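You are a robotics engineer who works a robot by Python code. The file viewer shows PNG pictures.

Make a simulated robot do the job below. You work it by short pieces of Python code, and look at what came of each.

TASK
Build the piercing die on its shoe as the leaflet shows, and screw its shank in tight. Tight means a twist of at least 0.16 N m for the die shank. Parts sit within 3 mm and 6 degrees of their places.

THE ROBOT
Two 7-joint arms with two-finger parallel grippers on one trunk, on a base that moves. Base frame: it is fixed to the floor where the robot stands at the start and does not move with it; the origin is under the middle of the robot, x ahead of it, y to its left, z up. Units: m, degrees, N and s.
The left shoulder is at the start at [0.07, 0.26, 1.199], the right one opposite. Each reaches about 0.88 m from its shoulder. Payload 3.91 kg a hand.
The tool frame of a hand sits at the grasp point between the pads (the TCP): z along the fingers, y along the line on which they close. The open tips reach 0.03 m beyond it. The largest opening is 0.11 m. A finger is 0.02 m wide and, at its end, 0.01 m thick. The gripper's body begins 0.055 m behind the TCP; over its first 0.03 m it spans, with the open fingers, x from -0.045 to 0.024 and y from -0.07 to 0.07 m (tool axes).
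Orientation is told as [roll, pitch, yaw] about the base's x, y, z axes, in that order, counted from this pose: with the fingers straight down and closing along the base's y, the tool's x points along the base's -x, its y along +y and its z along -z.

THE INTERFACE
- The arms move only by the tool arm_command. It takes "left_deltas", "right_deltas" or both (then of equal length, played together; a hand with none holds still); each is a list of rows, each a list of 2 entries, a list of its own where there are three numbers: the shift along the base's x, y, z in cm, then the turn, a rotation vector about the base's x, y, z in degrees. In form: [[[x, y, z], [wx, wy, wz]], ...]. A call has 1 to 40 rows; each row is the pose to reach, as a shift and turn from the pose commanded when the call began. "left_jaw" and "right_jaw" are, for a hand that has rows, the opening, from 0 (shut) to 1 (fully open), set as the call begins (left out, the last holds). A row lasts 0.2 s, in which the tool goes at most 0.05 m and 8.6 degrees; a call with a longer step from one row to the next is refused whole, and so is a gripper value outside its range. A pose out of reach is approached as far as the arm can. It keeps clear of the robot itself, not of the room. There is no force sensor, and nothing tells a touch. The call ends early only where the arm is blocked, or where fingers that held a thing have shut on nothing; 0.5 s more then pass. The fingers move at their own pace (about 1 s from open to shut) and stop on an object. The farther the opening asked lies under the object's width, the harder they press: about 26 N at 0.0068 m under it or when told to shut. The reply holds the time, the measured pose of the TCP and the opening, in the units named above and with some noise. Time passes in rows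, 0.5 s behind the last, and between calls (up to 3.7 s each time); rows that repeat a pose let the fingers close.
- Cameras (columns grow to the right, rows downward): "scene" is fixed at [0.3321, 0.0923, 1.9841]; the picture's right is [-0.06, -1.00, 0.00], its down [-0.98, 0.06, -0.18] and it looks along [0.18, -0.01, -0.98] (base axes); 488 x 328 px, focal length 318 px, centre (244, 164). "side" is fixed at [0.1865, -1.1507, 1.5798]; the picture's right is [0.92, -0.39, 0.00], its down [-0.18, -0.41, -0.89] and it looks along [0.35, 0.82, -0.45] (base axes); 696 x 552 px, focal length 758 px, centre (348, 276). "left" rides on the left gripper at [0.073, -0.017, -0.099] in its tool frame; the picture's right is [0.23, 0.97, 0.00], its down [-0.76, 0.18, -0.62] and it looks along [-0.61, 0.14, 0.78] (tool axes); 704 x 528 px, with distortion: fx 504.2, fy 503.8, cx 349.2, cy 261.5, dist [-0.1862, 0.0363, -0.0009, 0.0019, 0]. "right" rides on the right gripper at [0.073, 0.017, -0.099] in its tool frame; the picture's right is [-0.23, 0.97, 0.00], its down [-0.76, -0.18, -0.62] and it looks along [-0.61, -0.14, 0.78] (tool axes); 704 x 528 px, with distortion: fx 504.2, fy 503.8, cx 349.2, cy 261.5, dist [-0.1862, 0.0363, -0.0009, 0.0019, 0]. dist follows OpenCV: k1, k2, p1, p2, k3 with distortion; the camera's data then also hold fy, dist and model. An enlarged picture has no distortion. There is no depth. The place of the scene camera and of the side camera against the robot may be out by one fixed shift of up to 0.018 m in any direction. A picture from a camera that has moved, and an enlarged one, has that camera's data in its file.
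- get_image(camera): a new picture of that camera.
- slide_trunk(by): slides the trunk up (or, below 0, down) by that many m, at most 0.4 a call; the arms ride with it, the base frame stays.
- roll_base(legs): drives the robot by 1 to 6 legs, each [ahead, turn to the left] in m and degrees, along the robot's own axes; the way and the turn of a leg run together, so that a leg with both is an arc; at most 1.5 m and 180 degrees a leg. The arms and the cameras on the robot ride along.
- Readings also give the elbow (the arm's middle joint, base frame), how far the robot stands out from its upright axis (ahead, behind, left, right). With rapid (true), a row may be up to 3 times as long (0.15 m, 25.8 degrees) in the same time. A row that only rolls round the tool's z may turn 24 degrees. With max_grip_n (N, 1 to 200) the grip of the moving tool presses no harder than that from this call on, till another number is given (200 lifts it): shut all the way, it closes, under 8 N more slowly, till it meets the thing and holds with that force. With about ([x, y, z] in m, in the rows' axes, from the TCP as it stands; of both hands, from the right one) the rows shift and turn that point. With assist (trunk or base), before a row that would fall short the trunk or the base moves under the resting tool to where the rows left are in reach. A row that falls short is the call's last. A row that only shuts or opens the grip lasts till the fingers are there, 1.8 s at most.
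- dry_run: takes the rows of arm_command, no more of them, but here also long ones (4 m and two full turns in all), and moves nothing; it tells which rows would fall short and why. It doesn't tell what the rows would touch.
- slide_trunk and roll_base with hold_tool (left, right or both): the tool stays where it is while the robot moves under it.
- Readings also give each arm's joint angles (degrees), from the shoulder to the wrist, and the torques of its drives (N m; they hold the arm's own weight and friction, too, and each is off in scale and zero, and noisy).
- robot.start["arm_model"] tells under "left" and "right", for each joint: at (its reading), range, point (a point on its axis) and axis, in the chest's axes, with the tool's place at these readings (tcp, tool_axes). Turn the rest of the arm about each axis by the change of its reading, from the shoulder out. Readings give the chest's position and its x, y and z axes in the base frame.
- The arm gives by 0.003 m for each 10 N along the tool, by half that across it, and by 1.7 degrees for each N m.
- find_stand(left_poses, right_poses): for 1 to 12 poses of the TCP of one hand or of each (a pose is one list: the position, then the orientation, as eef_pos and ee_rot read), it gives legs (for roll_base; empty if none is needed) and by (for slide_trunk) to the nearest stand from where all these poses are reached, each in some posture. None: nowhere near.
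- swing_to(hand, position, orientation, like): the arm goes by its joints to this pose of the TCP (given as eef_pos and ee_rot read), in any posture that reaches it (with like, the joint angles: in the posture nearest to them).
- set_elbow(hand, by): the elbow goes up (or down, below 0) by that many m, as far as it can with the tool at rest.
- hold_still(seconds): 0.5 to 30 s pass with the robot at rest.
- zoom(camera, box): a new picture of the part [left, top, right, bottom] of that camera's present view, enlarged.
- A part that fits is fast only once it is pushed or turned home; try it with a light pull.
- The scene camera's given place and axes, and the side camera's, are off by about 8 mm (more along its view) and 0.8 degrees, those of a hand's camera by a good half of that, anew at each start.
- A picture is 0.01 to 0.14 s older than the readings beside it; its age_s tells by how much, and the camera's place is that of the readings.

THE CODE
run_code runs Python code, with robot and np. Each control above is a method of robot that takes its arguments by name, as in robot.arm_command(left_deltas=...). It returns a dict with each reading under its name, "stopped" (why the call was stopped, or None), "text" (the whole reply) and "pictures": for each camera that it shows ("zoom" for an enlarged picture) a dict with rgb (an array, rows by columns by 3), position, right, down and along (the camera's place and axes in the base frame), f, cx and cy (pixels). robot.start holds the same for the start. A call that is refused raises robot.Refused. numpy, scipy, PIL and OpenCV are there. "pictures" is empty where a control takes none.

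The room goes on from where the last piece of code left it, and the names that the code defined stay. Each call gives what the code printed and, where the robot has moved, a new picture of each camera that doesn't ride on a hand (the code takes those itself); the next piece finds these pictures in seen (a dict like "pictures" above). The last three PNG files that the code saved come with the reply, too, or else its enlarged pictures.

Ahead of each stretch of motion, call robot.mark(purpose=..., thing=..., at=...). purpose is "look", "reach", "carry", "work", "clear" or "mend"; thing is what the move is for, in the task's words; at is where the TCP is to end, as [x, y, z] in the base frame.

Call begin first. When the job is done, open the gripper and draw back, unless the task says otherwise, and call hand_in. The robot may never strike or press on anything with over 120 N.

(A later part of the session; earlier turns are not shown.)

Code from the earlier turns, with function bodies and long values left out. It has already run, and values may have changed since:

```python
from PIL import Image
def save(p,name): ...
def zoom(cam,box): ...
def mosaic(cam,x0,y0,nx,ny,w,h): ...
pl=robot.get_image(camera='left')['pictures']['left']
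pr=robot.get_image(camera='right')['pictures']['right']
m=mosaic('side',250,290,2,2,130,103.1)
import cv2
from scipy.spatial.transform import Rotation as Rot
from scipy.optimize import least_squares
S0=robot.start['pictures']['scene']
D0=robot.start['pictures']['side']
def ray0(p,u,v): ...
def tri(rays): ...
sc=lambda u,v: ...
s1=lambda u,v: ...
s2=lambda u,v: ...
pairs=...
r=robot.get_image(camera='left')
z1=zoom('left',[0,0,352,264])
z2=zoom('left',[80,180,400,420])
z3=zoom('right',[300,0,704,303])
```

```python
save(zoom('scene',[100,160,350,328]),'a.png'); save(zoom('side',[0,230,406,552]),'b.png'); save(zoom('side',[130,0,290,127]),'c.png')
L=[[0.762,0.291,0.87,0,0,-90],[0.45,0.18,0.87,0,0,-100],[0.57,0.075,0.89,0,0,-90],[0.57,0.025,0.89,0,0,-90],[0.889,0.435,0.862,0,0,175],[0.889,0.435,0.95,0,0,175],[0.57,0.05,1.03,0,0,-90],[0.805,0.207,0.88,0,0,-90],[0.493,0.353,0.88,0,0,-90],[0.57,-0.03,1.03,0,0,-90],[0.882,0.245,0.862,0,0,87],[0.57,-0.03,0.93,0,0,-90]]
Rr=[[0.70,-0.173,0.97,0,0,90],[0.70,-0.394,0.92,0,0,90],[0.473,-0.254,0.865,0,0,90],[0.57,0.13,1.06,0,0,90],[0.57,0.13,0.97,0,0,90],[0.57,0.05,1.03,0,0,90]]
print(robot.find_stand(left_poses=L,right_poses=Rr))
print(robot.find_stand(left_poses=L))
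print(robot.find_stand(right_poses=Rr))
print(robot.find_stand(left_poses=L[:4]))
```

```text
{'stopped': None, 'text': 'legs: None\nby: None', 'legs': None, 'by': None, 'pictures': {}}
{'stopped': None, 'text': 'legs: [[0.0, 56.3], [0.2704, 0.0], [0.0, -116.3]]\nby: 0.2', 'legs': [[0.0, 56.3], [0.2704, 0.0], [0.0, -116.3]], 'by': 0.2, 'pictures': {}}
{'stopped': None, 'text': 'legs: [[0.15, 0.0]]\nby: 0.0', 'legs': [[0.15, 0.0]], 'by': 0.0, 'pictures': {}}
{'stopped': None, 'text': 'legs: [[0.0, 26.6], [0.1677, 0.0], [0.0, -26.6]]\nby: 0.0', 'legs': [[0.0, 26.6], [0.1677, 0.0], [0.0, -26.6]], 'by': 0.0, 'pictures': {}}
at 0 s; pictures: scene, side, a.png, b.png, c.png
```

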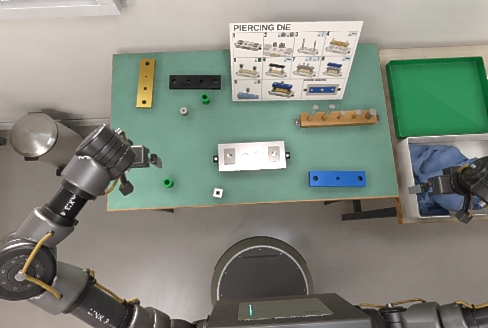

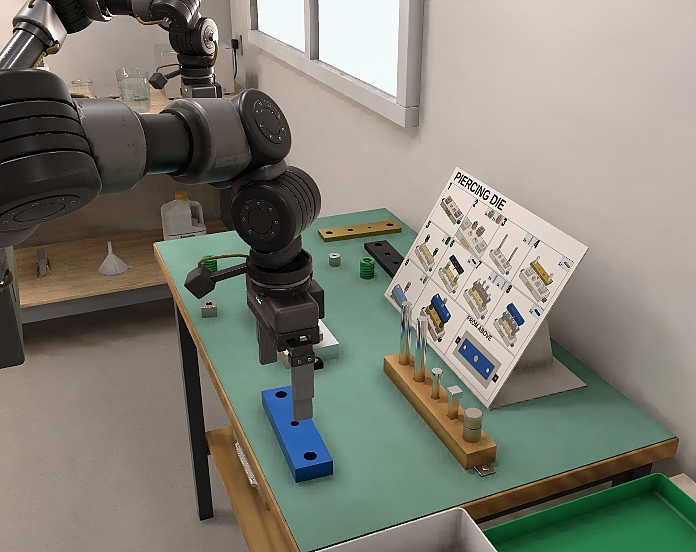

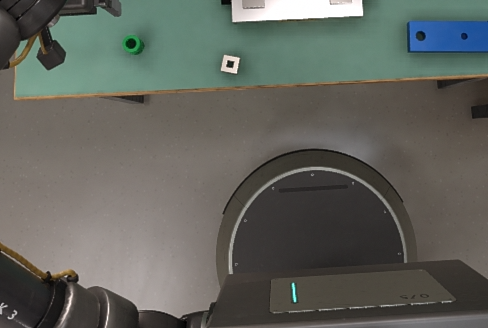

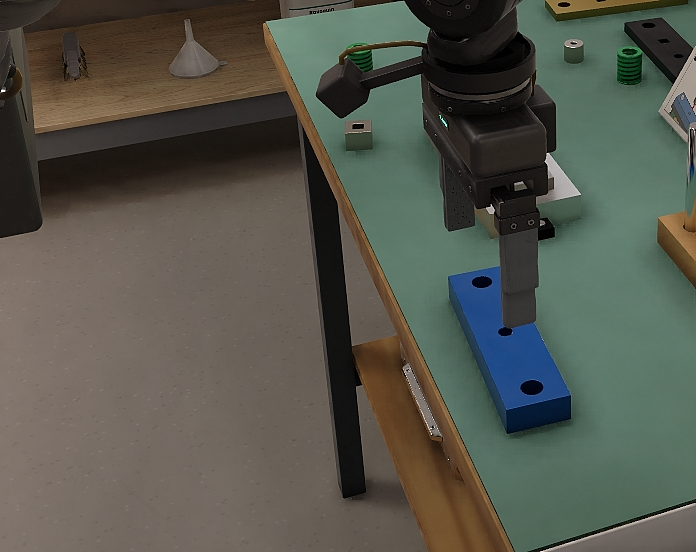

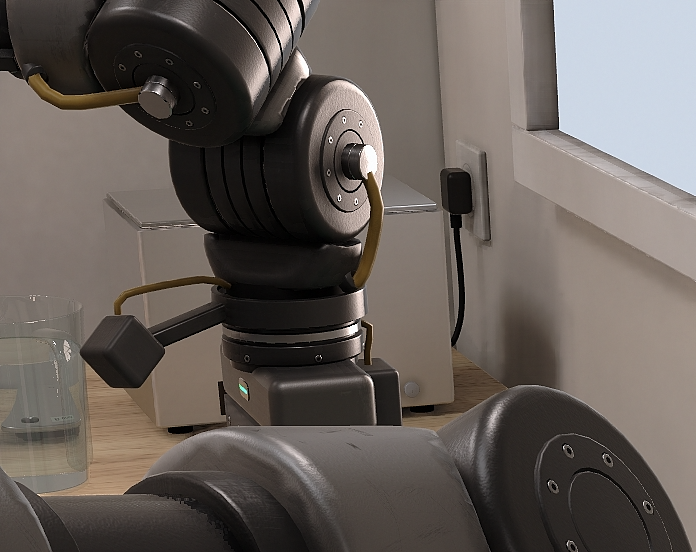

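```python
def onz(r,z): o,d=r; return o+d*(z-o[2])/d[2]
def ony(r,y): o,d=r; return o+d*(y-o[1])/d[1]
sb=lambda u,v:(u*406/696,230+v*406/696)
foot=onz(ray0(D0,*sb(343,498)),0); print('foot',foot)
shelf=ony(ray0(D0,*sb(352,346)),foot[1]); print('shelf corner',shelf, onz(ray0(D0,*sb(427,551)),shelf[2]))
sa=lambda u,v:(100+u*250/488,160+v*250/488)
for z in (0.1,0.2,0.3): print(z,onz(ray0(S0,*sa(312,149)),z),onz(ray0(S0,*sa(217,260)),z),onz(ray0(S0,*sa(417,248)),z))
print('table edge',onz(ray0(S0,*sa(15,99)),0.833),onz(ray0(S0,*sa(487,77)),0.833))
print('chest',ony(ray0(D0,*sb(42,228)),-0.1))
AM=robot.start['arm_model']
def fk(h,q,chest=(0.0006,0,1.199),full=False):
    m=AM[h]; R=np.eye(3); t=np.zeros(3); pts=[];axs=[]
    for i in range(7):
        a=np.array(m['axis'][i]);a=a/np.linalg.norm(a);p=np.array(m['point'][i])
        pts.append(R@p+t+chest);axs.append(R@a)
        Ri=cv2.Rodrigues(a*np.radians(q[i]-m['at'][i]))[0]
        t=t+R@(p-Ri@p); R=R@Ri
    P=R@np.array(m['tcp'])+t+chest; Rt=R@np.array(m['tool_axes']).T
    return (P,Rt,np.array(pts),np.array(axs)) if full else (P,Rt)
R0=np.diag([-1.,1,-1])
def Rrpy(rpy): return Rot.from_euler('xyz',rpy,degrees=True).as_matrix()@R0
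def rpyR(R): return Rot.from_matrix(R@R0.T).as_euler('xyz',degrees=True)
def ik(h,P,Rt,q0,chest,n=60,free7=False):
    rg=np.array(AM[h]['range'],float); q=np.array(q0,float)
    if free7: rg[6]=[-1e3,1e3]
    for it in range(n):
        p,R,pts,axs=fk(h,q,chest,True)
        e=np.r_[P-p,0.3*Rot.from_matrix(Rt@R.T).as_rotvec()]
        if np.linalg.norm(e)<1e-4: return q,0
        J=np.vstack([np.cross(axs,p-pts).T,0.3*axs.T])
        act=np.ones(7,bool)
        for _ in range(3):
            Ja=J*act; dq=np.degrees(Ja.T@np.linalg.solve(Ja@Ja.T+1e-4*np.eye(6),e))
            bad=((q<=rg[:,0]+1e-6)&(dq<0))|((q>=rg[:,1]-1e-6)&(dq>0))
            if not bad.any():break
            act&=~bad
        dq*=min(1,15/max(1e-9,abs(dq).max())); q=np.clip(q+dq,rg[:,0],rg[:,1])
    return q,np.linalg.norm(e)
for bx in (0.14,0.17,0.2):
  for tz in (1.1,1.199):
    print('base',bx,'trunk',tz)
    for pose in L:
        q,e=ik('left',np.array(pose[:3]),Rrpy([0,0,0]),AM['left']['at'],np.array([bx,0,tz]),free7=True)
        print('  ',pose[:3],np.round(q),round(e,3))
```

```text
foot [ 0.4306  0.4946 -0.    ]
shelf corner [0.4713 0.4946 0.3004] [0.4615 0.0492 0.3004]
0.1 [0.2509 0.0056 0.1   ] [-0.0422  0.3004  0.1   ] [-0.0459 -0.2763  0.1   ]
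0.2 [0.2552 0.0102 0.2   ] [-0.0223  0.2893  0.2   ] [-0.0259 -0.2567  0.2   ]
0.3 [0.2595 0.0148 0.3   ] [-0.0024  0.2783  0.3   ] [-0.0058 -0.2371  0.3   ]
table edge [0.4064 0.5774 0.833 ] [ 0.3916 -0.293   0.833 ]
chest [ 0.1162 -0.1     0.9665]
base 0.14 trunk 1.1
   [0.762, 0.291, 0.87] [ 110.   24. -128.   76.  -65.   25.  141.] 0
   [0.45, 0.18, 0.87] [ 134.    4. -147.  144.  -25.   -1.  203.] 0.021
   [0.57, 0.075, 0.89] [ 114.   10. -111.  117.  -65.   14.  196.] 0
   [0.57, 0.025, 0.89] [ 114.    3. -109.  111.  -65.   16.  198.] 0
   [0.889, 0.435, 0.862] [ 102.   18. -147.   37.  -50.   50.  125.] 0.061
   [0.889, 0.435, 0.95] [ 108.   16. -147.   33.  -59.   56.  118.] 0.081
   [0.57, 0.05, 1.03] [ 129.    9. -103.  110.  -70.   34.  193.] 0
   [0.805, 0.207, 0.88] [ 107.    9. -130.   58.  -67.   34.  140.] 0
   [0.493, 0.353, 0.88] [ 125.   57. -126.  142.  -72.    6.  170.] 0
   [0.57, -0.03, 1.03] [ 128.   -3. -102.   98.  -70.   36.  194.] 0
   [0.882, 0.245, 0.862] [ 102.    2. -147.   38.  -52.   52.  139.] 0.033
   [0.57, -0.03, 0.93] [ 118.   -4. -106.  103.  -66.   23.  198.] 0
base 0.14 trunk 1.199
   [0.762, 0.291, 0.87] [ 100.   23. -129.   72.  -58.   19.  141.] 0
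   [0.45, 0.18, 0.87] [ 109.    8. -140.  143.  -43.  -21.  206.] 0
   [0.57, 0.075, 0.89] [ 102.    8. -117.  114.  -62.    1.  193.] 0
   [0.57, 0.025, 0.89] [ 102.    0. -116.  108.  -62.    4.  196.] 0
   [0.889, 0.435, 0.862] [  83.   11. -147.    7.  -54.   58.  114.] 0.057
   [0.889, 0.435, 0.95] [ 101.   18. -147.   36.  -49.   50.  125.] 0.06
   [0.57, 0.05, 1.03] [ 118.    7. -108.  114.  -66.   20.  197.] 0
   [0.805, 0.207, 0.88] [  97.    8. -131.   55.  -60.   28.  142.] 0
   [0.493, 0.353, 0.88] [ 108.   55. -131.  136.  -64.  -11.  165.] 0
   [0.57, -0.03, 1.03] [ 118.   -4. -106.  103.  -66.   23.  198.] 0
   [0.882, 0.245, 0.862] [  86.   -2. -147.   16.  -55.   54.  131.] 0.037
   [0.57, -0.03, 0.93] [ 106.   -7. -112.  102.  -63.   11.  198.] 0
base 0.17 trunk 1.1
   [0.762, 0.291, 0.87] [ 112.   28. -127.   86.  -65.   21.  146.] 0
   [0.45, 0.18, 0.87] [ 134.    1. -147.  144.  -23.    0.  206.] 0.044
   [0.57, 0.075, 0.89] [ 115.    9. -110.  124.  -64.   12.  203.] 0
   [0.57, 0.025, 0.89] [ 114.    2. -108.  117.  -64.   14.  204.] 0
   [0.889, 0.435, 0.862] [ 102.   19. -147.   36.  -56.   50.  120.] 0.034
   [0.889, 0.435, 0.95] [ 109.   17. -147.   34.  -66.   54.  112.] 0.05
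   [0.57, 0.05, 1.03] [ 130.    9. -100.  116.  -68.   34.  200.] 0
   [0.805, 0.207, 0.88] [ 109.   14. -126.   70.  -66.   28.  147.] 0
   [0.493, 0.353, 0.88] [ 137.   51. -147.  144.  -58.    5.  170.] 0.013
   [0.57, -0.03, 1.03] [129.  -2. -99. 105. -68.  35. 201.] 0
   [0.882, 0.245, 0.862] [  99.   -0. -147.   28.  -65.   53.  127.] 0.0
   [0.57, -0.03, 0.93] [ 119.   -5. -104.  109.  -65.   22.  205.] 0
base 0.17 trunk 1.199
   [0.762, 0.291, 0.87] [ 101.   27. -128.   82.  -58.   14.  146.] 0
   [0.45, 0.18, 0.87] [ 111.    1. -147.  144.  -34.  -23.  208.] 0.015
   [0.57, 0.075, 0.89] [ 102.    7. -117.  120.  -62.   -1.  200.] 0
   [0.57, 0.025, 0.89] [ 102.   -0. -115.  113.  -62.    1.  202.] 0
   [0.889, 0.435, 0.862] [  83.   12. -147.    9.  -57.   56.  111.] 0.032
   [0.889, 0.435, 0.95] [ 101.   19. -147.   36.  -55.   49.  120.] 0.033
   [0.57, 0.05, 1.03] [ 119.    7. -106.  121.  -65.   19.  204.] 0
   [0.805, 0.207, 0.88] [  99.   13. -128.   67.  -60.   21.  147.] 0
   [0.493, 0.353, 0.88] [ 107.   56. -132.  142.  -65.  -14.  169.] 0
   [0.57, -0.03, 1.03] [ 119.   -5. -104.  109.  -65.   22.  205.] 0
   [0.882, 0.245, 0.862] [  88.   -1. -147.   23.  -56.   49.  131.] 0.003
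   [0.57, -0.03, 0.93] [ 107.   -7. -111.  107.  -63.    9.  204.] 0
base 0.2 trunk 1.1
   [0.762, 0.291, 0.87] [ 113.   31. -126.   94.  -66.   18.  151.] 0
   [0.45, 0.18, 0.87] [ 134.   -3. -147.  144.  -21.    1.  208.] 0.067
   [0.57, 0.075, 0.89] [ 115.    8. -109.  129.  -63.   11.  209.] 0
   [0.57, 0.025, 0.89] [ 115.    1. -107.  123.  -63.   12.  211.] 0
   [0.889, 0.435, 0.862] [  98.   16. -147.   25.  -69.   52.  105.] 0.003
   [0.889, 0.435, 0.95] [ 109.   18. -147.   34.  -73.   53.  106.] 0.021
   [0.57, 0.05, 1.03] [131.  10. -98. 122. -66.  34. 207.] 0
   [0.805, 0.207, 0.88] [ 111.   18. -124.   81.  -66.   24.  153.] 0
   [0.493, 0.353, 0.88] [ 137.   54. -147.  144.  -60.    7.  167.] 0.037
   [0.57, -0.03, 1.03] [131.  -2. -97. 110. -66.  35. 207.] 0
   [0.882, 0.245, 0.862] [ 104.    9. -134.   50.  -65.   37.  134.] 0
   [0.57, -0.03, 0.93] [ 119.   -5. -103.  114.  -64.   20.  211.] 0
base 0.2 trunk 1.199
   [0.762, 0.291, 0.87] [ 102.   30. -128.   90.  -58.   10.  150.] 0
   [0.45, 0.18, 0.87] [ 109.   -3. -147.  144.  -34.  -24.  211.] 0.036
   [0.57, 0.075, 0.89] [ 102.    5. -116.  125.  -62.   -4.  206.] 0
   [0.57, 0.025, 0.89] [ 102.   -2. -115.  119.  -62.   -1.  208.] 0
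   [0.889, 0.435, 0.862] [  89.   17. -147.   24.  -55.   49.  115.] 0.003
   [0.889, 0.435, 0.95] [  97.   16. -147.   26.  -67.   52.  107.] 0.002
   [0.57, 0.05, 1.03] [ 120.    6. -104.  126.  -63.   18.  210.] 0
   [0.805, 0.207, 0.88] [ 100.   17. -126.   78.  -60.   16.  152.] 0
   [0.493, 0.353, 0.88] [ 114.   53. -147.  144.  -54.  -18.  168.] 0.01
   [0.57, -0.03, 1.03] [ 120.   -5. -103.  114.  -64.   21.  211.] 0
   [0.882, 0.245, 0.862] [  94.    8. -135.   45.  -58.   32.  135.] 0
   [0.57, -0.03, 0.93] [ 107.   -8. -110.  113.  -63.    7.  210.] 0
at 0 s; pictures: none, as the robot has not moved
```

```python
def grid(p,name,step=50,scale=1,marks=None,gain=None):
    im=np.asarray(p['rgb']).astype(np.uint8).copy()
    if gain: im=(255*(im/255.)**gain).astype(np.uint8)
    if scale!=1: im=cv2.resize(im,None,fx=scale,fy=scale,interpolation=cv2.INTER_CUBIC)
    h,w=im.shape[:2]
    if step:
      for x in range(0,int(w/scale),step):
        cv2.line(im,(int(x*scale),0),(int(x*scale),6),(255,255,0),1)
        if x%100==0: cv2.putText(im,str(x),(int(x*scale)+2,18),0,0.4,(255,255,0),1)
      for y in range(0,int(h/scale),step):
        cv2.line(im,(0,int(y*scale)),(6,int(y*scale)),(255,255,0),1)
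        if y%100==0: cv2.putText(im,str(y),(8,int(y*scale)+4),0,0.4,(255,255,0),1)
    if marks is not None:
        for u,v in marks:
            if abs(u)<1e4 and abs(v)<1e4: cv2.circle(im,(int(round((u*scale-0.5)*16)),int(round((v*scale-0.5)*16))),16,(255,0,0),-1,cv2.LINE_AA,4)
    if name: Image.fromarray(im).save(name)
    return im
fl1=zoom('left',[0,110,280,320]); fl2=zoom('left',[424,190,704,400]); fr1=zoom('right',[0,195,280,405]); fr2=zoom('right',[424,110,704,320])
Image.fromarray(np.hstack([grid(fl1,None,gain=0.6),grid(fl2,None,gain=0.6)])).save('a.png')
Image.fromarray(np.hstack([grid(fr1,None,gain=0.6),grid(fr2,None,gain=0.6)])).save('b.png')
fs=zoom('side',[230,335,346,427]); grid(fs,'c.png',gain=0.6,scale=1.5)
```

```text
at 0 s; pictures: a.png, b.png, c.png
```

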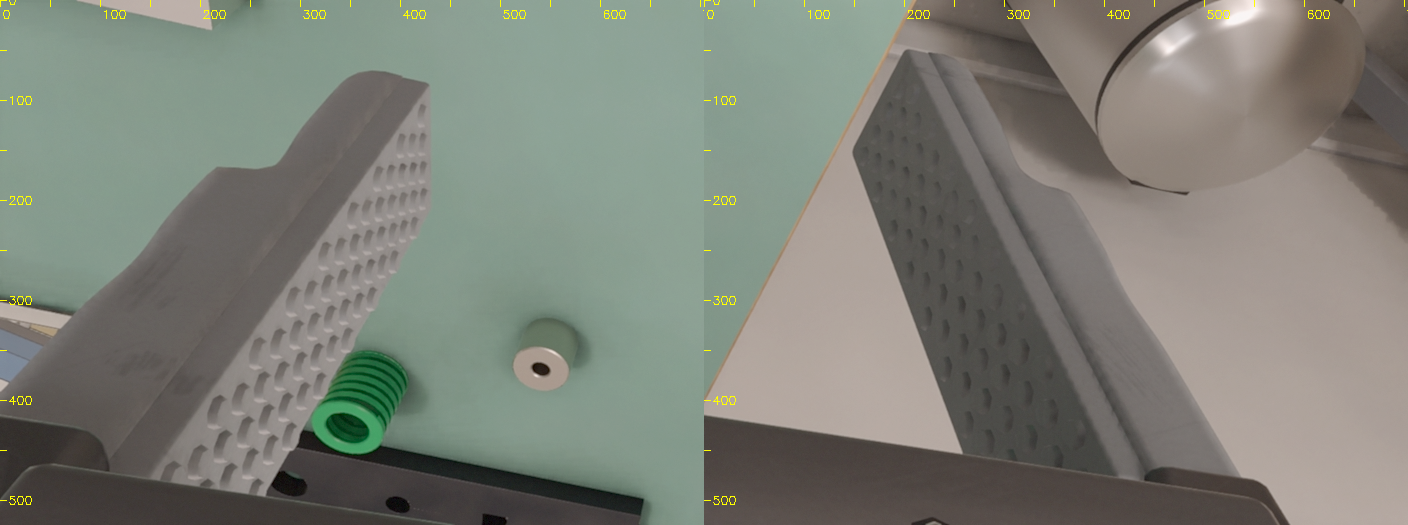

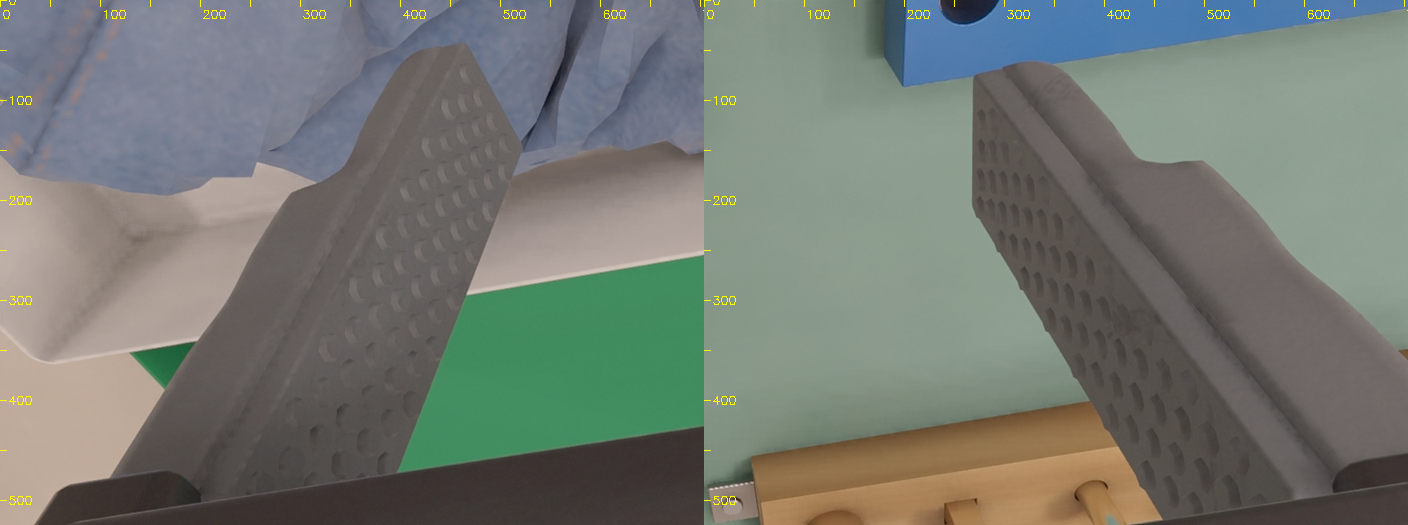

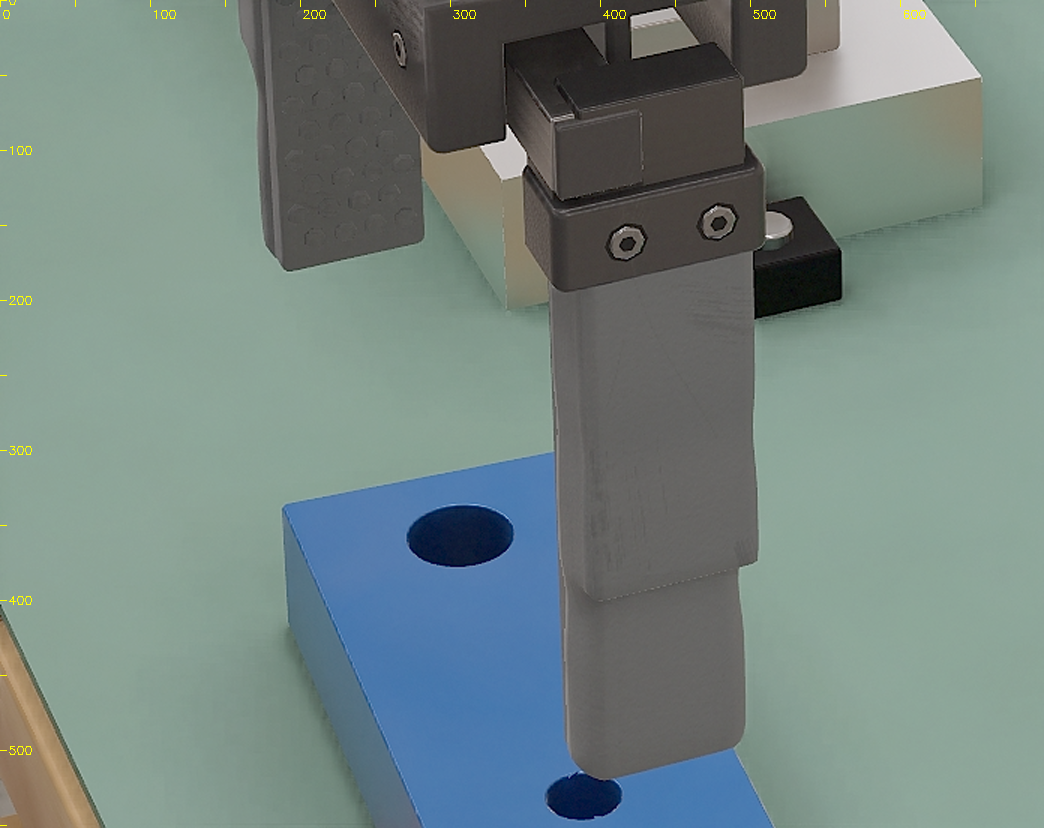

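```python
from scipy.ndimage import map_coordinates, gaussian_filter
def norm_xy(p,u,v):
    if p.get('dist') is not None:
        K=np.array([[p['f'],0,p['cx']],[0,p['fy'],p['cy']],[0,0,1]])
        return cv2.undistortPointsIter(np.array([[[u,v]]],float),K,np.array(p['dist'],float),None,None,(3,50,1e-9))[0,0]
    return np.array([(u-p['cx'])/p['f'],(v-p['cy'])/p['f']])
def samp(p,U,V,sig=0.8):
    key='_g%.1f'%sig
    if key not in p: p[key]=np.stack([gaussian_filter(np.sqrt(np.asarray(p['rgb'])[...,c].astype(float)+4)*16,sig) for c in range(3)])
    return np.stack([map_coordinates(p[key][c],[V-0.5,U-0.5],order=1,mode='nearest') for c in range(3)],-1)
def edge_search(p,P,N,w=6,sig=0.8):
    s=np.arange(-w,w+0.01,0.25)
    I=samp(p,P[:,0,None]+N[:,0,None]*s,P[:,1,None]+N[:,1,None]*s,sig)
    g=np.linalg.norm(I[:,4:]-I[:,:-4],axis=-1); sm=s[2:-2]
    gw=g*np.exp(-0.5*(sm/(w*1.0))**2)
    i=gw.argmax(1); off=np.zeros(len(P))
    for k in range(len(P)):
        a=max(0,i[k]-5);b=min(len(sm),i[k]+6); ww=np.clip(g[k,a:b]-0.6*g[k,i[k]],0,None)
        off[k]=(ww*sm[a:b]).sum()/max(ww.sum(),1e-9)
    h,wd=p['rgb'].shape[:2]; Q=P+N*off[:,None]
    st=g[np.arange(len(P)),i]*((Q[:,0]>2)&(Q[:,1]>2)&(Q[:,0]<wd-2)&(Q[:,1]<h-2)&(i>0)&(i<len(sm)-1))
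    return Q,st
def zc(cam,u,v,mag):
    W,H={'scene':(488,328),'side':(696,552)}.get(cam,(704,528)); w,h=W/mag,H/mag
    x0=float(np.clip(u-w/2,0,W-w)); y0=float(np.clip(v-h/2,0,H-h))
    p=zoom(cam,[x0,y0,x0+w,y0+h]); p['cam']=cam; return p
def crop(p,u,v,r=40,s=4,gain=0.6):
    im=(255*(np.asarray(p['rgb'])/255.)**gain).astype(np.uint8)
    M=np.array([[s,0,-(u-r)*s+(s-1)/2],[0,s,-(v-r)*s+(s-1)/2]],float)
    o=cv2.warpAffine(im,M,(2*r*s,2*r*s),flags=cv2.INTER_CUBIC); c=r*s
    for a,b in (((c-14,c),(c-5,c)),((c+5,c),(c+14,c)),((c,c-14),(c,c-5)),((c,c+5),(c,c+14))): cv2.line(o,a,b,(255,0,0),1)
    return o
scr={'left':[(36,350),(184,379),(527,424),(635,433)],'right':[(38,450),(150,443),(523,396),(686,363)]}
tiles=[];SCR={}
for h in scr:
    row=[]
    for i,(u,v) in enumerate(scr[h]):
        z=zc(h,u,v,4); x,y=norm_xy(pl,u,v); uu,vv=x*z['f']+z['cx'],y*z['f']+z['cy']
        g=z['rgb'].astype(float).mean(2); from scipy import ndimage as ni
        Y,X=np.mgrid[:g.shape[0],:g.shape[1]]; near=np.hypot(X-uu,Y-vv)<40
        th=(np.percentile(g[near],10)+np.percentile(g[near],70))/2
        lab,n=ni.label(gaussian_filter(g,1)<th); m=lab==lab[int(vv),int(uu)]
        uu,vv=X[m].mean()+.5,Y[m].mean()+.5; SCR[h,i]=(z,uu,vv); print(h,i,m.sum(),uu,vv)
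        row.append(crop(z,uu,vv,80,2))
    tiles.append(np.hstack(row))
Image.fromarray(np.vstack(tiles)).save('a.png')
cor=[(fl1,429,83),(fl1,431,209),(fl2,202,48),(fl2,148,152),(fr1,465,42),(fr1,522,149),(fr2,269,74),(fr2,268,206)]
Image.fromarray(np.vstack([np.hstack([crop(*c) for c in cor[:4]]),np.hstack([crop(*c) for c in cor[4:]])])).save('b.png')
```

```text
left 0 1552 174.49420103092783 252.87306701030928
left 1 1652 370.0508474576271 243.51150121065376
left 2 1071 331.95098039215685 242.87908496732027
left 3 784 392.8686224489796 241.83163265306123
right 0 904 194.14048672566372 251.27101769911505
right 1 1203 374.5 238.54322527015793
right 2 2049 330.25061005368474 242.11737432894094
right 3 2014 602.501489572989 256.88381330685206
at 0 s; pictures: a.png, b.png
```

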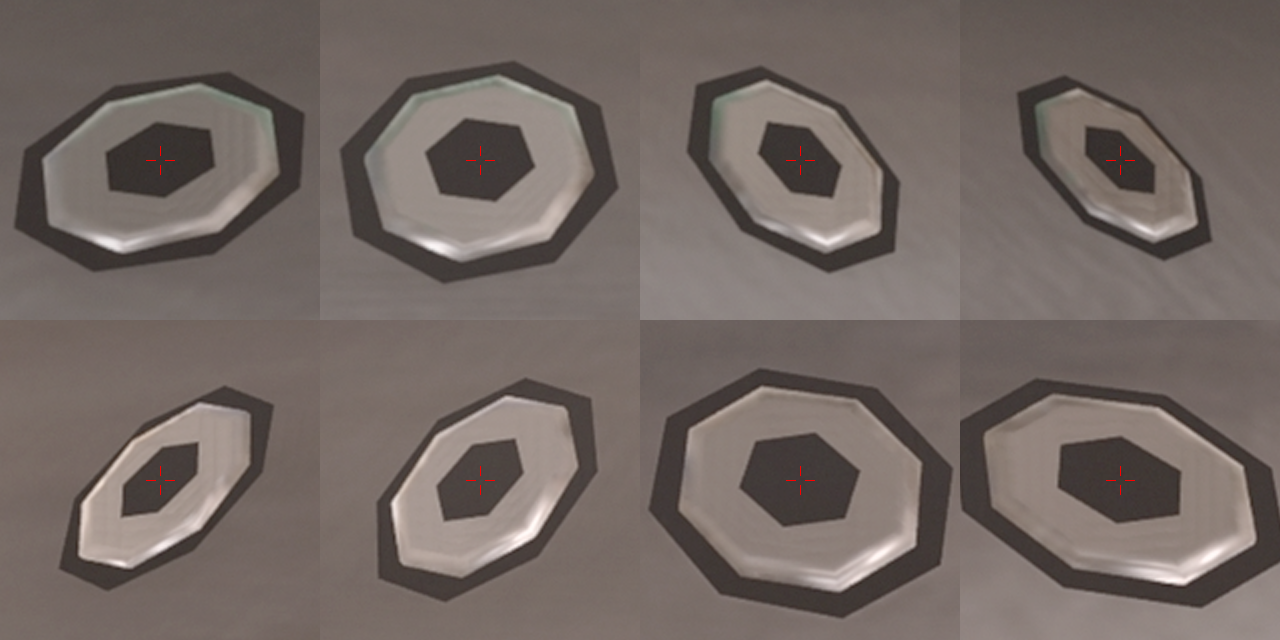

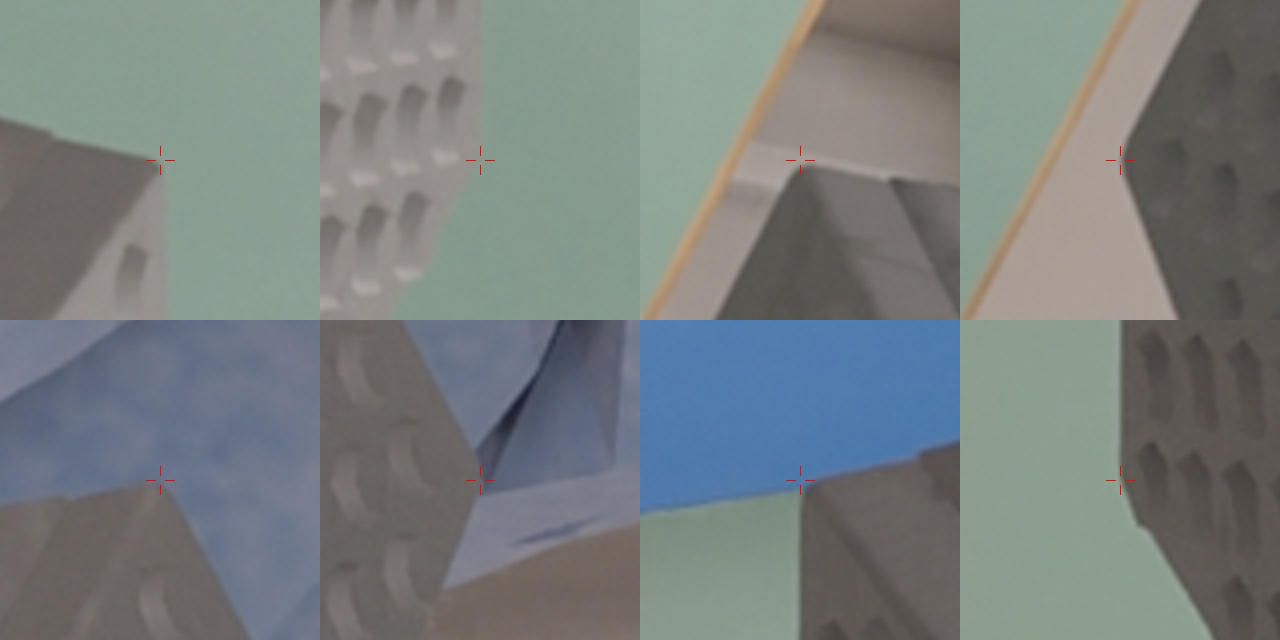

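```python
def orth(M):
    U,_,Vt=np.linalg.svd(M); return U@Vt
def rv(v): return cv2.Rodrigues(np.asarray(v,float))[0]
NOM={'scene':(S0['position'],orth(np.c_[S0['right'],S0['down'],S0['along']])),'side':(D0['position'],orth(np.c_[D0['right'],D0['down'],D0['along']])),
 'left':(np.array([0.073,-0.017,-0.099]),orth(np.c_[[0.228,0.9736,0],[-0.7602,0.1781,-0.6248],[-0.6083,0.1427,0.7808]])),
 'right':(np.array([0.073,0.017,-0.099]),orth(np.c_[[-0.228,0.9736,0],[-0.7602,-0.1781,-0.6248],[-0.6083,-0.1427,0.7808]]))}
PAR={};PRI={};OBS=[];STATE={};CON=[]
def addp(n,v,s): PAR[n]=np.array(v,float).ravel().copy(); PRI[n]=(PAR[n].copy(),np.ones(len(PAR[n]))*np.array(s,float))
for c in ('scene','side'): addp('c_'+c,np.zeros(6),[0.012]*3+[0.014]*3)
for c in ('left','right'): addp('c_'+c,np.zeros(6),[0.004]*3+[0.008]*3)
def addstate(n,P,R,sp=0.0007,sr=0.002): STATE[n]=(np.array(P),orth(R)); addp('s_'+n,np.zeros(6),[sp]*3+[sr]*3)
for h in ('left','right'): addstate(h[0]+'0',*fk(h,AM[h]['at']))
def spose(n,Q=None):
    Q=Q or PAR; P,R=STATE[n]; d=Q['s_'+n]; return P+d[:3],rv(d[3:])@R
def cpose(cam,st=None,Q=None):
    Q=Q or PAR; o,R=NOM[cam]; d=Q['c_'+cam]; o=o+d[:3]; R=rv(d[3:])@R
    if cam in('left','right') and st is not None:
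        P,Rt=spose(st,Q); return P+Rt@o,Rt@R
    return o,R
# an observation: camera, state of that camera (None: tool frame), point function, its parameter names, x, y, sigma
def W(n): return (lambda Q:Q['p_'+n],['p_'+n],n)
def addobs(cam,st,pt,p,u,v,sig=1.5):
    if isinstance(pt,str):
        if 'p_'+pt not in PAR:
            o,R=cpose(cam,st); d=R@np.r_[norm_xy(p,u,v),1]; addp('p_'+pt,o+d*(0.86-o[2])/d[2],0.3)
        pt=W(pt)
    OBS.append(dict(cam=cam,st=st,fn=pt[0],deps=list(pt[1])+['c_'+cam]+(['s_'+st] if st else []),name=pt[2],xy=norm_xy(p,u,v),sig=sig/p['f']))
def ores(o,Q):
    if 'con' in o: return np.atleast_1d(o['con'](Q))
    c,R=cpose(o['cam'],o['st'],Q); X=R.T@(o['fn'](Q)-c); return (X[:2]/X[2]-o['xy'])/o['sig']
def addcon(name,fn,deps): OBS.append(dict(con=fn,deps=deps,name=name,cam='con',st=None))
def solve(n=8,verbose=True):
    global COV,IDX
    IDX={};k=0
    for nme in PAR: IDX[nme]=slice(k,k+len(PAR[nme]));k+=len(PAR[nme])
    for it in range(n):
        H=np.zeros((k,k));g=np.zeros(k)
        for nme,(m,s) in PRI.items():
            i=np.arange(k)[IDX[nme]];H[i,i]+=1/s**2;g[i]+=(PAR[nme]-m)/s**2
        for o in OBS:
            r=ores(o,PAR);cols=[];ii=[]
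            for d in dict.fromkeys(o['deps']):
                for j in range(len(PAR[d])):
                    PAR[d][j]+=1e-6;cols.append((ores(o,PAR)-r)/1e-6);PAR[d][j]-=1e-6;ii.append(IDX[d].start+j)
            J=np.array(cols).T;w=1 if it<2 else min(1,2.5/max(np.linalg.norm(r),1e-9))
            H[np.ix_(ii,ii)]+=w*J.T@J;g[ii]+=w*J.T@r
        dx=-np.linalg.solve(H,g)
        for nme in PAR: PAR[nme]+=dx[IDX[nme]]
    COV=np.linalg.inv(H)
    rs=[np.linalg.norm(ores(o,PAR)) for o in OBS]
    if verbose: print('rms',np.sqrt(np.mean(np.square(rs))).round(2),'bad',[(o['cam'],o['st'],o['name'],ores(o,PAR).round(1)) for o,r in zip(OBS,rs) if r>2.5])
def show(*ns):
    for n in ns: print(n,PAR[n],'+-',np.sqrt(np.diag(COV)[IDX[n]]))
addp('pad',[0.01,0.055,0.03],[0.001,0.0003,0.0004]); addp('screw',[0.024,0.058,0.03,-0.062,0],[0.002,0.01,0.01,0.005,0.0002])
def PAD(sx,sy): return (lambda Q:Q['pad']*[sx,sy,1],['pad'],'pad%d%d'%(sx,sy))
def SCW(i): return (lambda Q:np.array([Q['screw'][0],[-Q['screw'][1],-Q['screw'][2],Q['screw'][2],Q['screw'][1]][i]+Q['screw'][4],Q['screw'][3]]),['screw'],'screw%d'%i)
def ON(st,pt):
    def f(Q):
        P,R=spose(st,Q); return P+R@pt[0](Q)
    return (f,pt[1]+['s_'+st],pt[2]+'@'+st)
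for (h,i),(z,u,v) in SCR.items(): addobs(h,None,SCW(i),z,u,v,1.5)
for h,cs in (('left',cor[:4]),('right',cor[4:])):
    for c,(sx,sy) in zip(cs,[(1,-1),(-1,-1),(1,1),(-1,1)]): addobs(h,None,PAD(sx,sy),*c,2.0 if sx>0 else 3)
for k,(a,b) in pairs.items(): addobs('scene',None,k,S0,*a,0.25); addobs('side',None,k,D0,*b,0.3)
for i,uv in zip((3,2,1,0),[(472,607),(504,657),(589,785),(627,843)]): addobs('side',None,ON('r0',SCW(i)),D0,*s1(*uv),0.3)
addobs('side',None,ON('r0',PAD(1,1)),fs,284/1.5,272/1.5,2); addobs('side',None,ON('r0',PAD(-1,1)),fs,424/1.5,242/1.5,2)
for k,uv in {'hL':(797.5,739),'shoe_FL':(722,661),'shoe_NL':(727,841),'boltL':(704.5,757),'y_NL':(176,413),'y_NR':(277,415)}.items(): addobs('scene',None,k,S0,*sc(*uv),0.25)
for k,uv in {'y_NL':(888,178),'y_NR':(927,229)}.items(): addobs('side',None,k,D0,*s1(*uv),0.3)
for k,uv in {'hL':(64,124),'shoe_FL':(198,249),'shoe_NL':(167,10),'boltL':(228,137),'sp2':(638,48)}.items(): addobs('left','l0',k,z1,*uv)
for k,uv in {'rb':(301.5,168.5),'sp1':(119.5,222.5),'y_near':(578,268.5),'y_sq':(551,333.5),'k_rd':(167,296),'y_NL':(637.5,254),'y_NR':(539,232.5)}.items(): addobs('left','l0',k,z2,*uv)
for k,uv in {'b_R':(376,194.5),'b_C':(559,164.5),'b_NR':(333,141),'b_FR':(329,258)}.items(): addobs('right','r0',k,z3,*uv)
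def samez(a,b,s=0.0002): addcon('z'+a+b,lambda Q:(Q['p_'+a][2]-Q['p_'+b][2])/s,['p_'+a,'p_'+b])
for grp in (['y_near','y_far','y_sq','y_rd','y_NL','y_NR'],['k_L','k_sq','k_rd'],['sp1','sp2'],['b_L','b_C','b_R','b_NR','b_FR','b_NL'],['p1','p2'],['pr','ps'],['shoe_FR','shoe_FL','shoe_NL']):
    for b in grp[1:]: samez(grp[0],b)
solve(); show(*PAR)
```

```text
rms 0.39 bad []
c_scene [ 0.0011 -0.0059  0.0139 -0.006  -0.0148  0.0042] +- [0.0053 0.005  0.0028 0.004  0.005  0.0018]
c_side [ 0.0052 -0.0016  0.0035  0.0054 -0.0046 -0.0032] +- [0.0022 0.0026 0.0022 0.0018 0.0024 0.0017]
c_left [ 0.0066  0.0011 -0.0055 -0.0055 -0.002  -0.0022] +- [0.0006 0.0003 0.0007 0.0013 0.0036 0.0016]
c_right [ 0.0028 -0.0008 -0.0003 -0.0005  0.001   0.0034] +- [0.0005 0.0003 0.0006 0.0011 0.0032 0.0016]
s_l0 [ 0.     -0.0003  0.     -0.0012 -0.0004 -0.0002] +- [0.0007 0.0007 0.0007 0.0018 0.0019 0.0017]
s_r0 [-0.0001  0.0003 -0.0001  0.0011  0.0003  0.0006] +- [0.0007 0.0007 0.0007 0.0018 0.0018 0.0018]
pad [0.0097 0.0555 0.0301] +- [0.0001 0.0002 0.0004]
screw [ 0.0231  0.0457  0.0251 -0.0635  0.0001] +- [0.0004 0.0003 0.0002 0.0006 0.0001]
p_y_near [0.8218 0.4304 0.8626] +- [0.002  0.0016 0.0023]
p_y_far [0.9805 0.4184 0.8626] +- [0.0024 0.0018 0.0023]
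p_y_sq [0.8764 0.4263 0.8626] +- [0.0021 0.0016 0.0023]
p_y_rd [0.926  0.4225 0.8626] +- [0.0022 0.0018 0.0023]
p_k_L [0.8997 0.3145 0.8643] +- [0.002  0.0016 0.002 ]
p_k_sq [0.8966 0.2602 0.8643] +- [0.0019 0.0015 0.0021]
p_k_rd [0.8935 0.2103 0.8643] +- [0.0019 0.0013 0.002 ]
p_rb [0.7751 0.2804 0.8742] +- [0.0017 0.0012 0.002 ]
p_sp1 [0.8174 0.1976 0.8901] +- [0.0016 0.0012 0.0018]
p_sp2 [0.5064 0.3411 0.8901] +- [0.0012 0.0011 0.0018]
p_b_L [ 0.4916 -0.1847  0.8755] +- [0.001  0.0011 0.0011]
p_b_C [ 0.4863 -0.2645  0.8755] +- [0.001  0.0011 0.0011]
p_b_R [ 0.4812 -0.3441  0.8755] +- [0.001  0.001  0.0011]
p_p1 [ 0.7136 -0.1825  0.994 ] +- [0.0011 0.0012 0.0012]
p_p2 [ 0.7129 -0.2377  0.994 ] +- [0.0011 0.0012 0.0012]
p_pr [ 0.7126 -0.2926  0.9292] +- [0.0012 0.0012 0.0013]
p_ps [ 0.712  -0.3482  0.9292] +- [0.0012 0.0013 0.0013]
p_sh [ 0.7113 -0.4029  0.9243] +- [0.0012 0.0013 0.0014]
p_shoe_FR [ 0.6339 -0.0829  0.8803] +- [0.0012 0.0012 0.0014]
p_b_NR [ 0.4525 -0.3622  0.8755] +- [0.0009 0.001  0.0011]
p_b_FR [ 0.5074 -0.3656  0.8755] +- [0.001  0.0011 0.0011]
p_b_NL [ 0.4652 -0.1638  0.8754] +- [0.001  0.0011 0.0011]
p_hL [0.5869 0.1169 0.8945] +- [0.0013 0.0013 0.0022]
p_shoe_FL [0.6368 0.1564 0.8803] +- [0.0014 0.0011 0.0014]
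p_shoe_NL [0.5374 0.1575 0.8803] +- [0.0012 0.0011 0.0014]
p_boltL [0.5871 0.1691 0.8659] +- [0.0014 0.0012 0.0026]
p_y_NL [0.8041 0.4594 0.8626] +- [0.002  0.0016 0.0023]
p_y_NR [0.7997 0.4035 0.8626] +- [0.0019 0.0015 0.0023]
at 0 s; pictures: none, as the robot has not moved
```

```python
CUR={'left':'l0','right':'r0'}
BASEP={'scene':S0,'side':D0,'left':pl,'right':pr}
def pcam(p): return cpose(p['cam'],p.get('st'))
def proj(p,X):
    o,R=pcam(p); Y=(np.atleast_2d(X)-o)@R; return np.c_[Y[:,0]/Y[:,2]*p['f']+p['cx'],Y[:,1]/Y[:,2]*p['f']+p['cy']]
def ray(p,u,v):
    o,R=pcam(p); d=R@np.r_[norm_xy(p,u,v),1]; return o,d/np.linalg.norm(d)
def back(p,UV,z):
    o,R=pcam(p); UV=np.atleast_2d(UV); d=np.c_[(UV[:,0]-p['cx'])/p['f'],(UV[:,1]-p['cy'])/p['f'],np.ones(len(UV))]@R.T
    return o+d*((z-o[2])/d[:,2])[:,None]
def look(cam,X,mag=6):
    st=CUR.get(cam); o,R=cpose(cam,st); Y=R.T@(np.array(X)-o); x,y=Y[:2]/Y[2]; b=BASEP[cam]
    if st: r2=min(x*x+y*y,1.2); k=1-0.1862*r2+0.0363*r2*r2; x*=k;y*=k
    p=zc(cam,x*b['f']+b['cx'],y*b['f']+b['cy'],mag); p['st']=st; p['mk']=[]; return p
def circ(p,c,r,arcs=((0,360),),w=(7,4,3),fixr=False,minst=3):
    c=np.array(c,float); r0=r; a=np.radians(np.concatenate([np.arange(s,e,5.) for s,e in arcs]))
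    for ww in w:
        f=lambda a:proj(p,c+r*np.c_[np.cos(a),np.sin(a),0*a]); P=f(a);T=f(a+1e-3)-P;N=np.c_[T[:,1],-T[:,0]];N/=np.linalg.norm(N,axis=1)[:,None]
        Q,st=edge_search(p,P,N,ww); ok=st>minst; X=back(p,Q[ok],c[2])[:,:2]
        px=np.linalg.norm(c-pcam(p)[0])/p['f']
        s=least_squares(lambda v:np.r_[(np.linalg.norm(X-v[:2],axis=1)-(r0 if fixr else v[2]))/px,(v[2]-r0)/0.002],np.r_[c[:2],r],loss='cauchy',f_scale=0.7,x_scale=1e-3)
        c[:2]=s.x[:2]; r=s.x[2]
    p['mk']+=list(proj(p,c+r*np.c_[np.cos(a),np.sin(a),0*a])[::3])
    return c,r,float(np.mean(abs(s.fun)<1)*ok.mean())
def rect(p,c,yaw,lx,ly,sides=(0,1,2,3),w=(7,4,3),fix=False,span=(-0.85,0.85),minst=3):
    v=np.r_[c[0],c[1],np.radians(yaw),lx,ly]; z=c[2]; t=np.linspace(*span,24); px=np.linalg.norm(np.array(c)-pcam(p)[0])/p['f']
    def side(v,k):
        an=v[2]+k*np.pi/2; n=np.array([np.cos(an),np.sin(an)]); return n,v[3+k%2]/2,v[4-k%2]/2
    def pts(v,k):
        n,d,l=side(v,k); return np.c_[v[:2]+n*d+np.outer(t*l,[-n[1],n[0]]),np.full(len(t),z)]
    for ww in w:
        E={}
        for k in sides:
            P=proj(p,pts(v,k));T=P[-1]-P[0];N=np.tile(np.array([T[1],-T[0]])/np.linalg.norm(T),(len(P),1))
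            Q,st=edge_search(p,P,N,ww); E[k]=back(p,Q[st>minst],z)[:,:2]
        def res(v):
            if fix: v=np.r_[v[:3],lx,ly]
            return np.concatenate([((E[k]-v[:2])@side(v,k)[0]-side(v,k)[1])/px for k in sides]+[(v[3:]-[lx,ly])/0.002,(v[:2]-c[:2])/0.02])
        s=least_squares(res,v,loss='cauchy',f_scale=0.7,x_scale=[1e-3,1e-3,1e-2,1e-3,1e-3]); v=s.x
        if fix: v[3:]=lx,ly
    for k in sides: p['mk']+=list(proj(p,pts(v,k))[::4])
    return np.r_[v[:2],z],float(np.degrees(v[2])),v[3:],float(np.sum(abs(s.fun[:-4])<1)/(24*len(sides)))
def view(ps,name,gain=0.75,scale=1,cols=2):
    ims=[grid(p,None,marks=p.get('mk'),gain=gain,scale=scale) for p in ps]
    h=max(i.shape[0] for i in ims);w=max(i.shape[1] for i in ims); ims=[np.pad(i,((0,h-i.shape[0]),(0,w-i.shape[1]),(0,0))) for i in ims]
    cols=min(cols,len(ims)); ims+=[0*ims[0]]*(-len(ims)%cols)
    Image.fromarray(np.vstack([np.hstack(ims[i:i+cols]) for i in range(0,len(ims),cols)])).save(name)
def obs(name,p,X,sig=1.0): addobs(p['cam'],p.get('st'),name,p,*proj(p,X)[0],sig)
pp=lambda n:PAR['p_'+n].copy()
S0['cam']='scene';D0['cam']='side'
a=look('scene',[0.586,0.037,0.885],6)
print('hL',circ(a,pp('hL'),0.0095)); print('hR',circ(a,back(S0,sc(1095,725),0.8945)[0],0.0095))
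print('rp',circ(a,back(S0,sc(900,741),0.8803)[0],0.013,minst=1.5)); print('sp',rect(a,back(S0,sc(992,737),0.8803)[0],-0.7,0.03,0.03,minst=1.5))
print('shoe',rect(a,[0.586,0.037,0.8803],-0.7,0.1,0.24))
b=look('scene',[0.46,0.17,0.87],6); c0=back(S0,(218,193),0.8742)[0]; print('sqb',rect(b,c0,-13,0.028,0.028),rect(b,c0,-13,0.013,0.013))
c=look('side',c0,6); print('sqb',rect(c,c0,-13,0.028,0.028),rect(c,c0,-13,0.013,0.013))
d=look('scene',[0.8,0.25,0.87],6); print('rb',circ(d,pp('rb'),0.012),circ(d,pp('rb'),0.004)); print('sp1',circ(d,pp('sp1'),0.016),circ(d,pp('sp1'),0.0095))
e=look('scene',pp('b_C'),6); print('blue',rect(e,pp('b_C'),-3.7,0.055,0.2),circ(e,pp('b_L'),0.009),circ(e,pp('b_C'),0.006),circ(e,pp('b_R'),0.009))
view([a,b,d,e],'a.png',scale=2,gain=1); view([c],'b.png')
```

```text
hL (array([0.587 , 0.1168, 0.8945]), np.float64(0.00962761873644811), 0.8493150684931506)
hR (array([ 0.5851, -0.0429,  0.8945]), np.float64(0.009398941024278955), 0.9178082191780822)
rp (array([0.5858, 0.0623, 0.8803]), np.float64(0.0132644218459301), 0.9305555555555556)
sp (array([0.5852, 0.0124, 0.8803]), -0.44148668501114985, array([0.0302, 0.0307]), 0.9166666666666666)
shoe (array([0.5857, 0.0374, 0.8803]), -0.5302192096683243, array([0.1001, 0.2398]), 1.0)
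sqb (array([0.4601, 0.1655, 0.8742]), -14.542525217525483, array([0.0292, 0.0291]), 1.0) (array([0.4601, 0.1656, 0.8742]), -14.422061577673034, array([0.0131, 0.013 ]), 1.0)
sqb (array([0.4599, 0.1647, 0.8742]), -14.519286266486843, array([0.0294, 0.0299]), 1.0) (array([0.4599, 0.1646, 0.8742]), -14.23920725967254, array([0.013 , 0.0125]), 1.0)
rb (array([0.7748, 0.2804, 0.8742]), np.float64(0.012619667286873604), 1.0) (array([0.7748, 0.2803, 0.8742]), np.float64(0.004192837182985668), 1.0)
sp1 (array([0.8172, 0.1977, 0.8901]), np.float64(0.01591101061201424), 1.0) (array([0.8172, 0.1977, 0.8901]), np.float64(0.009695971521098657), 1.0)
blue (array([ 0.4865, -0.2646,  0.8755]), -3.6770697990907704, array([0.0551, 0.1992]), 1.0) (array([ 0.4915, -0.1848,  0.8755]), np.float64(0.009449140462788105), 1.0) (array([ 0.4863, -0.2644,  0.8755]), np.float64(0.006301994173292041), 1.0) (array([ 0.4812, -0.3442,  0.8755]), np.float64(0.00935917148771401), 1.0)
at 0 s; pictures: a.png, b.png
```

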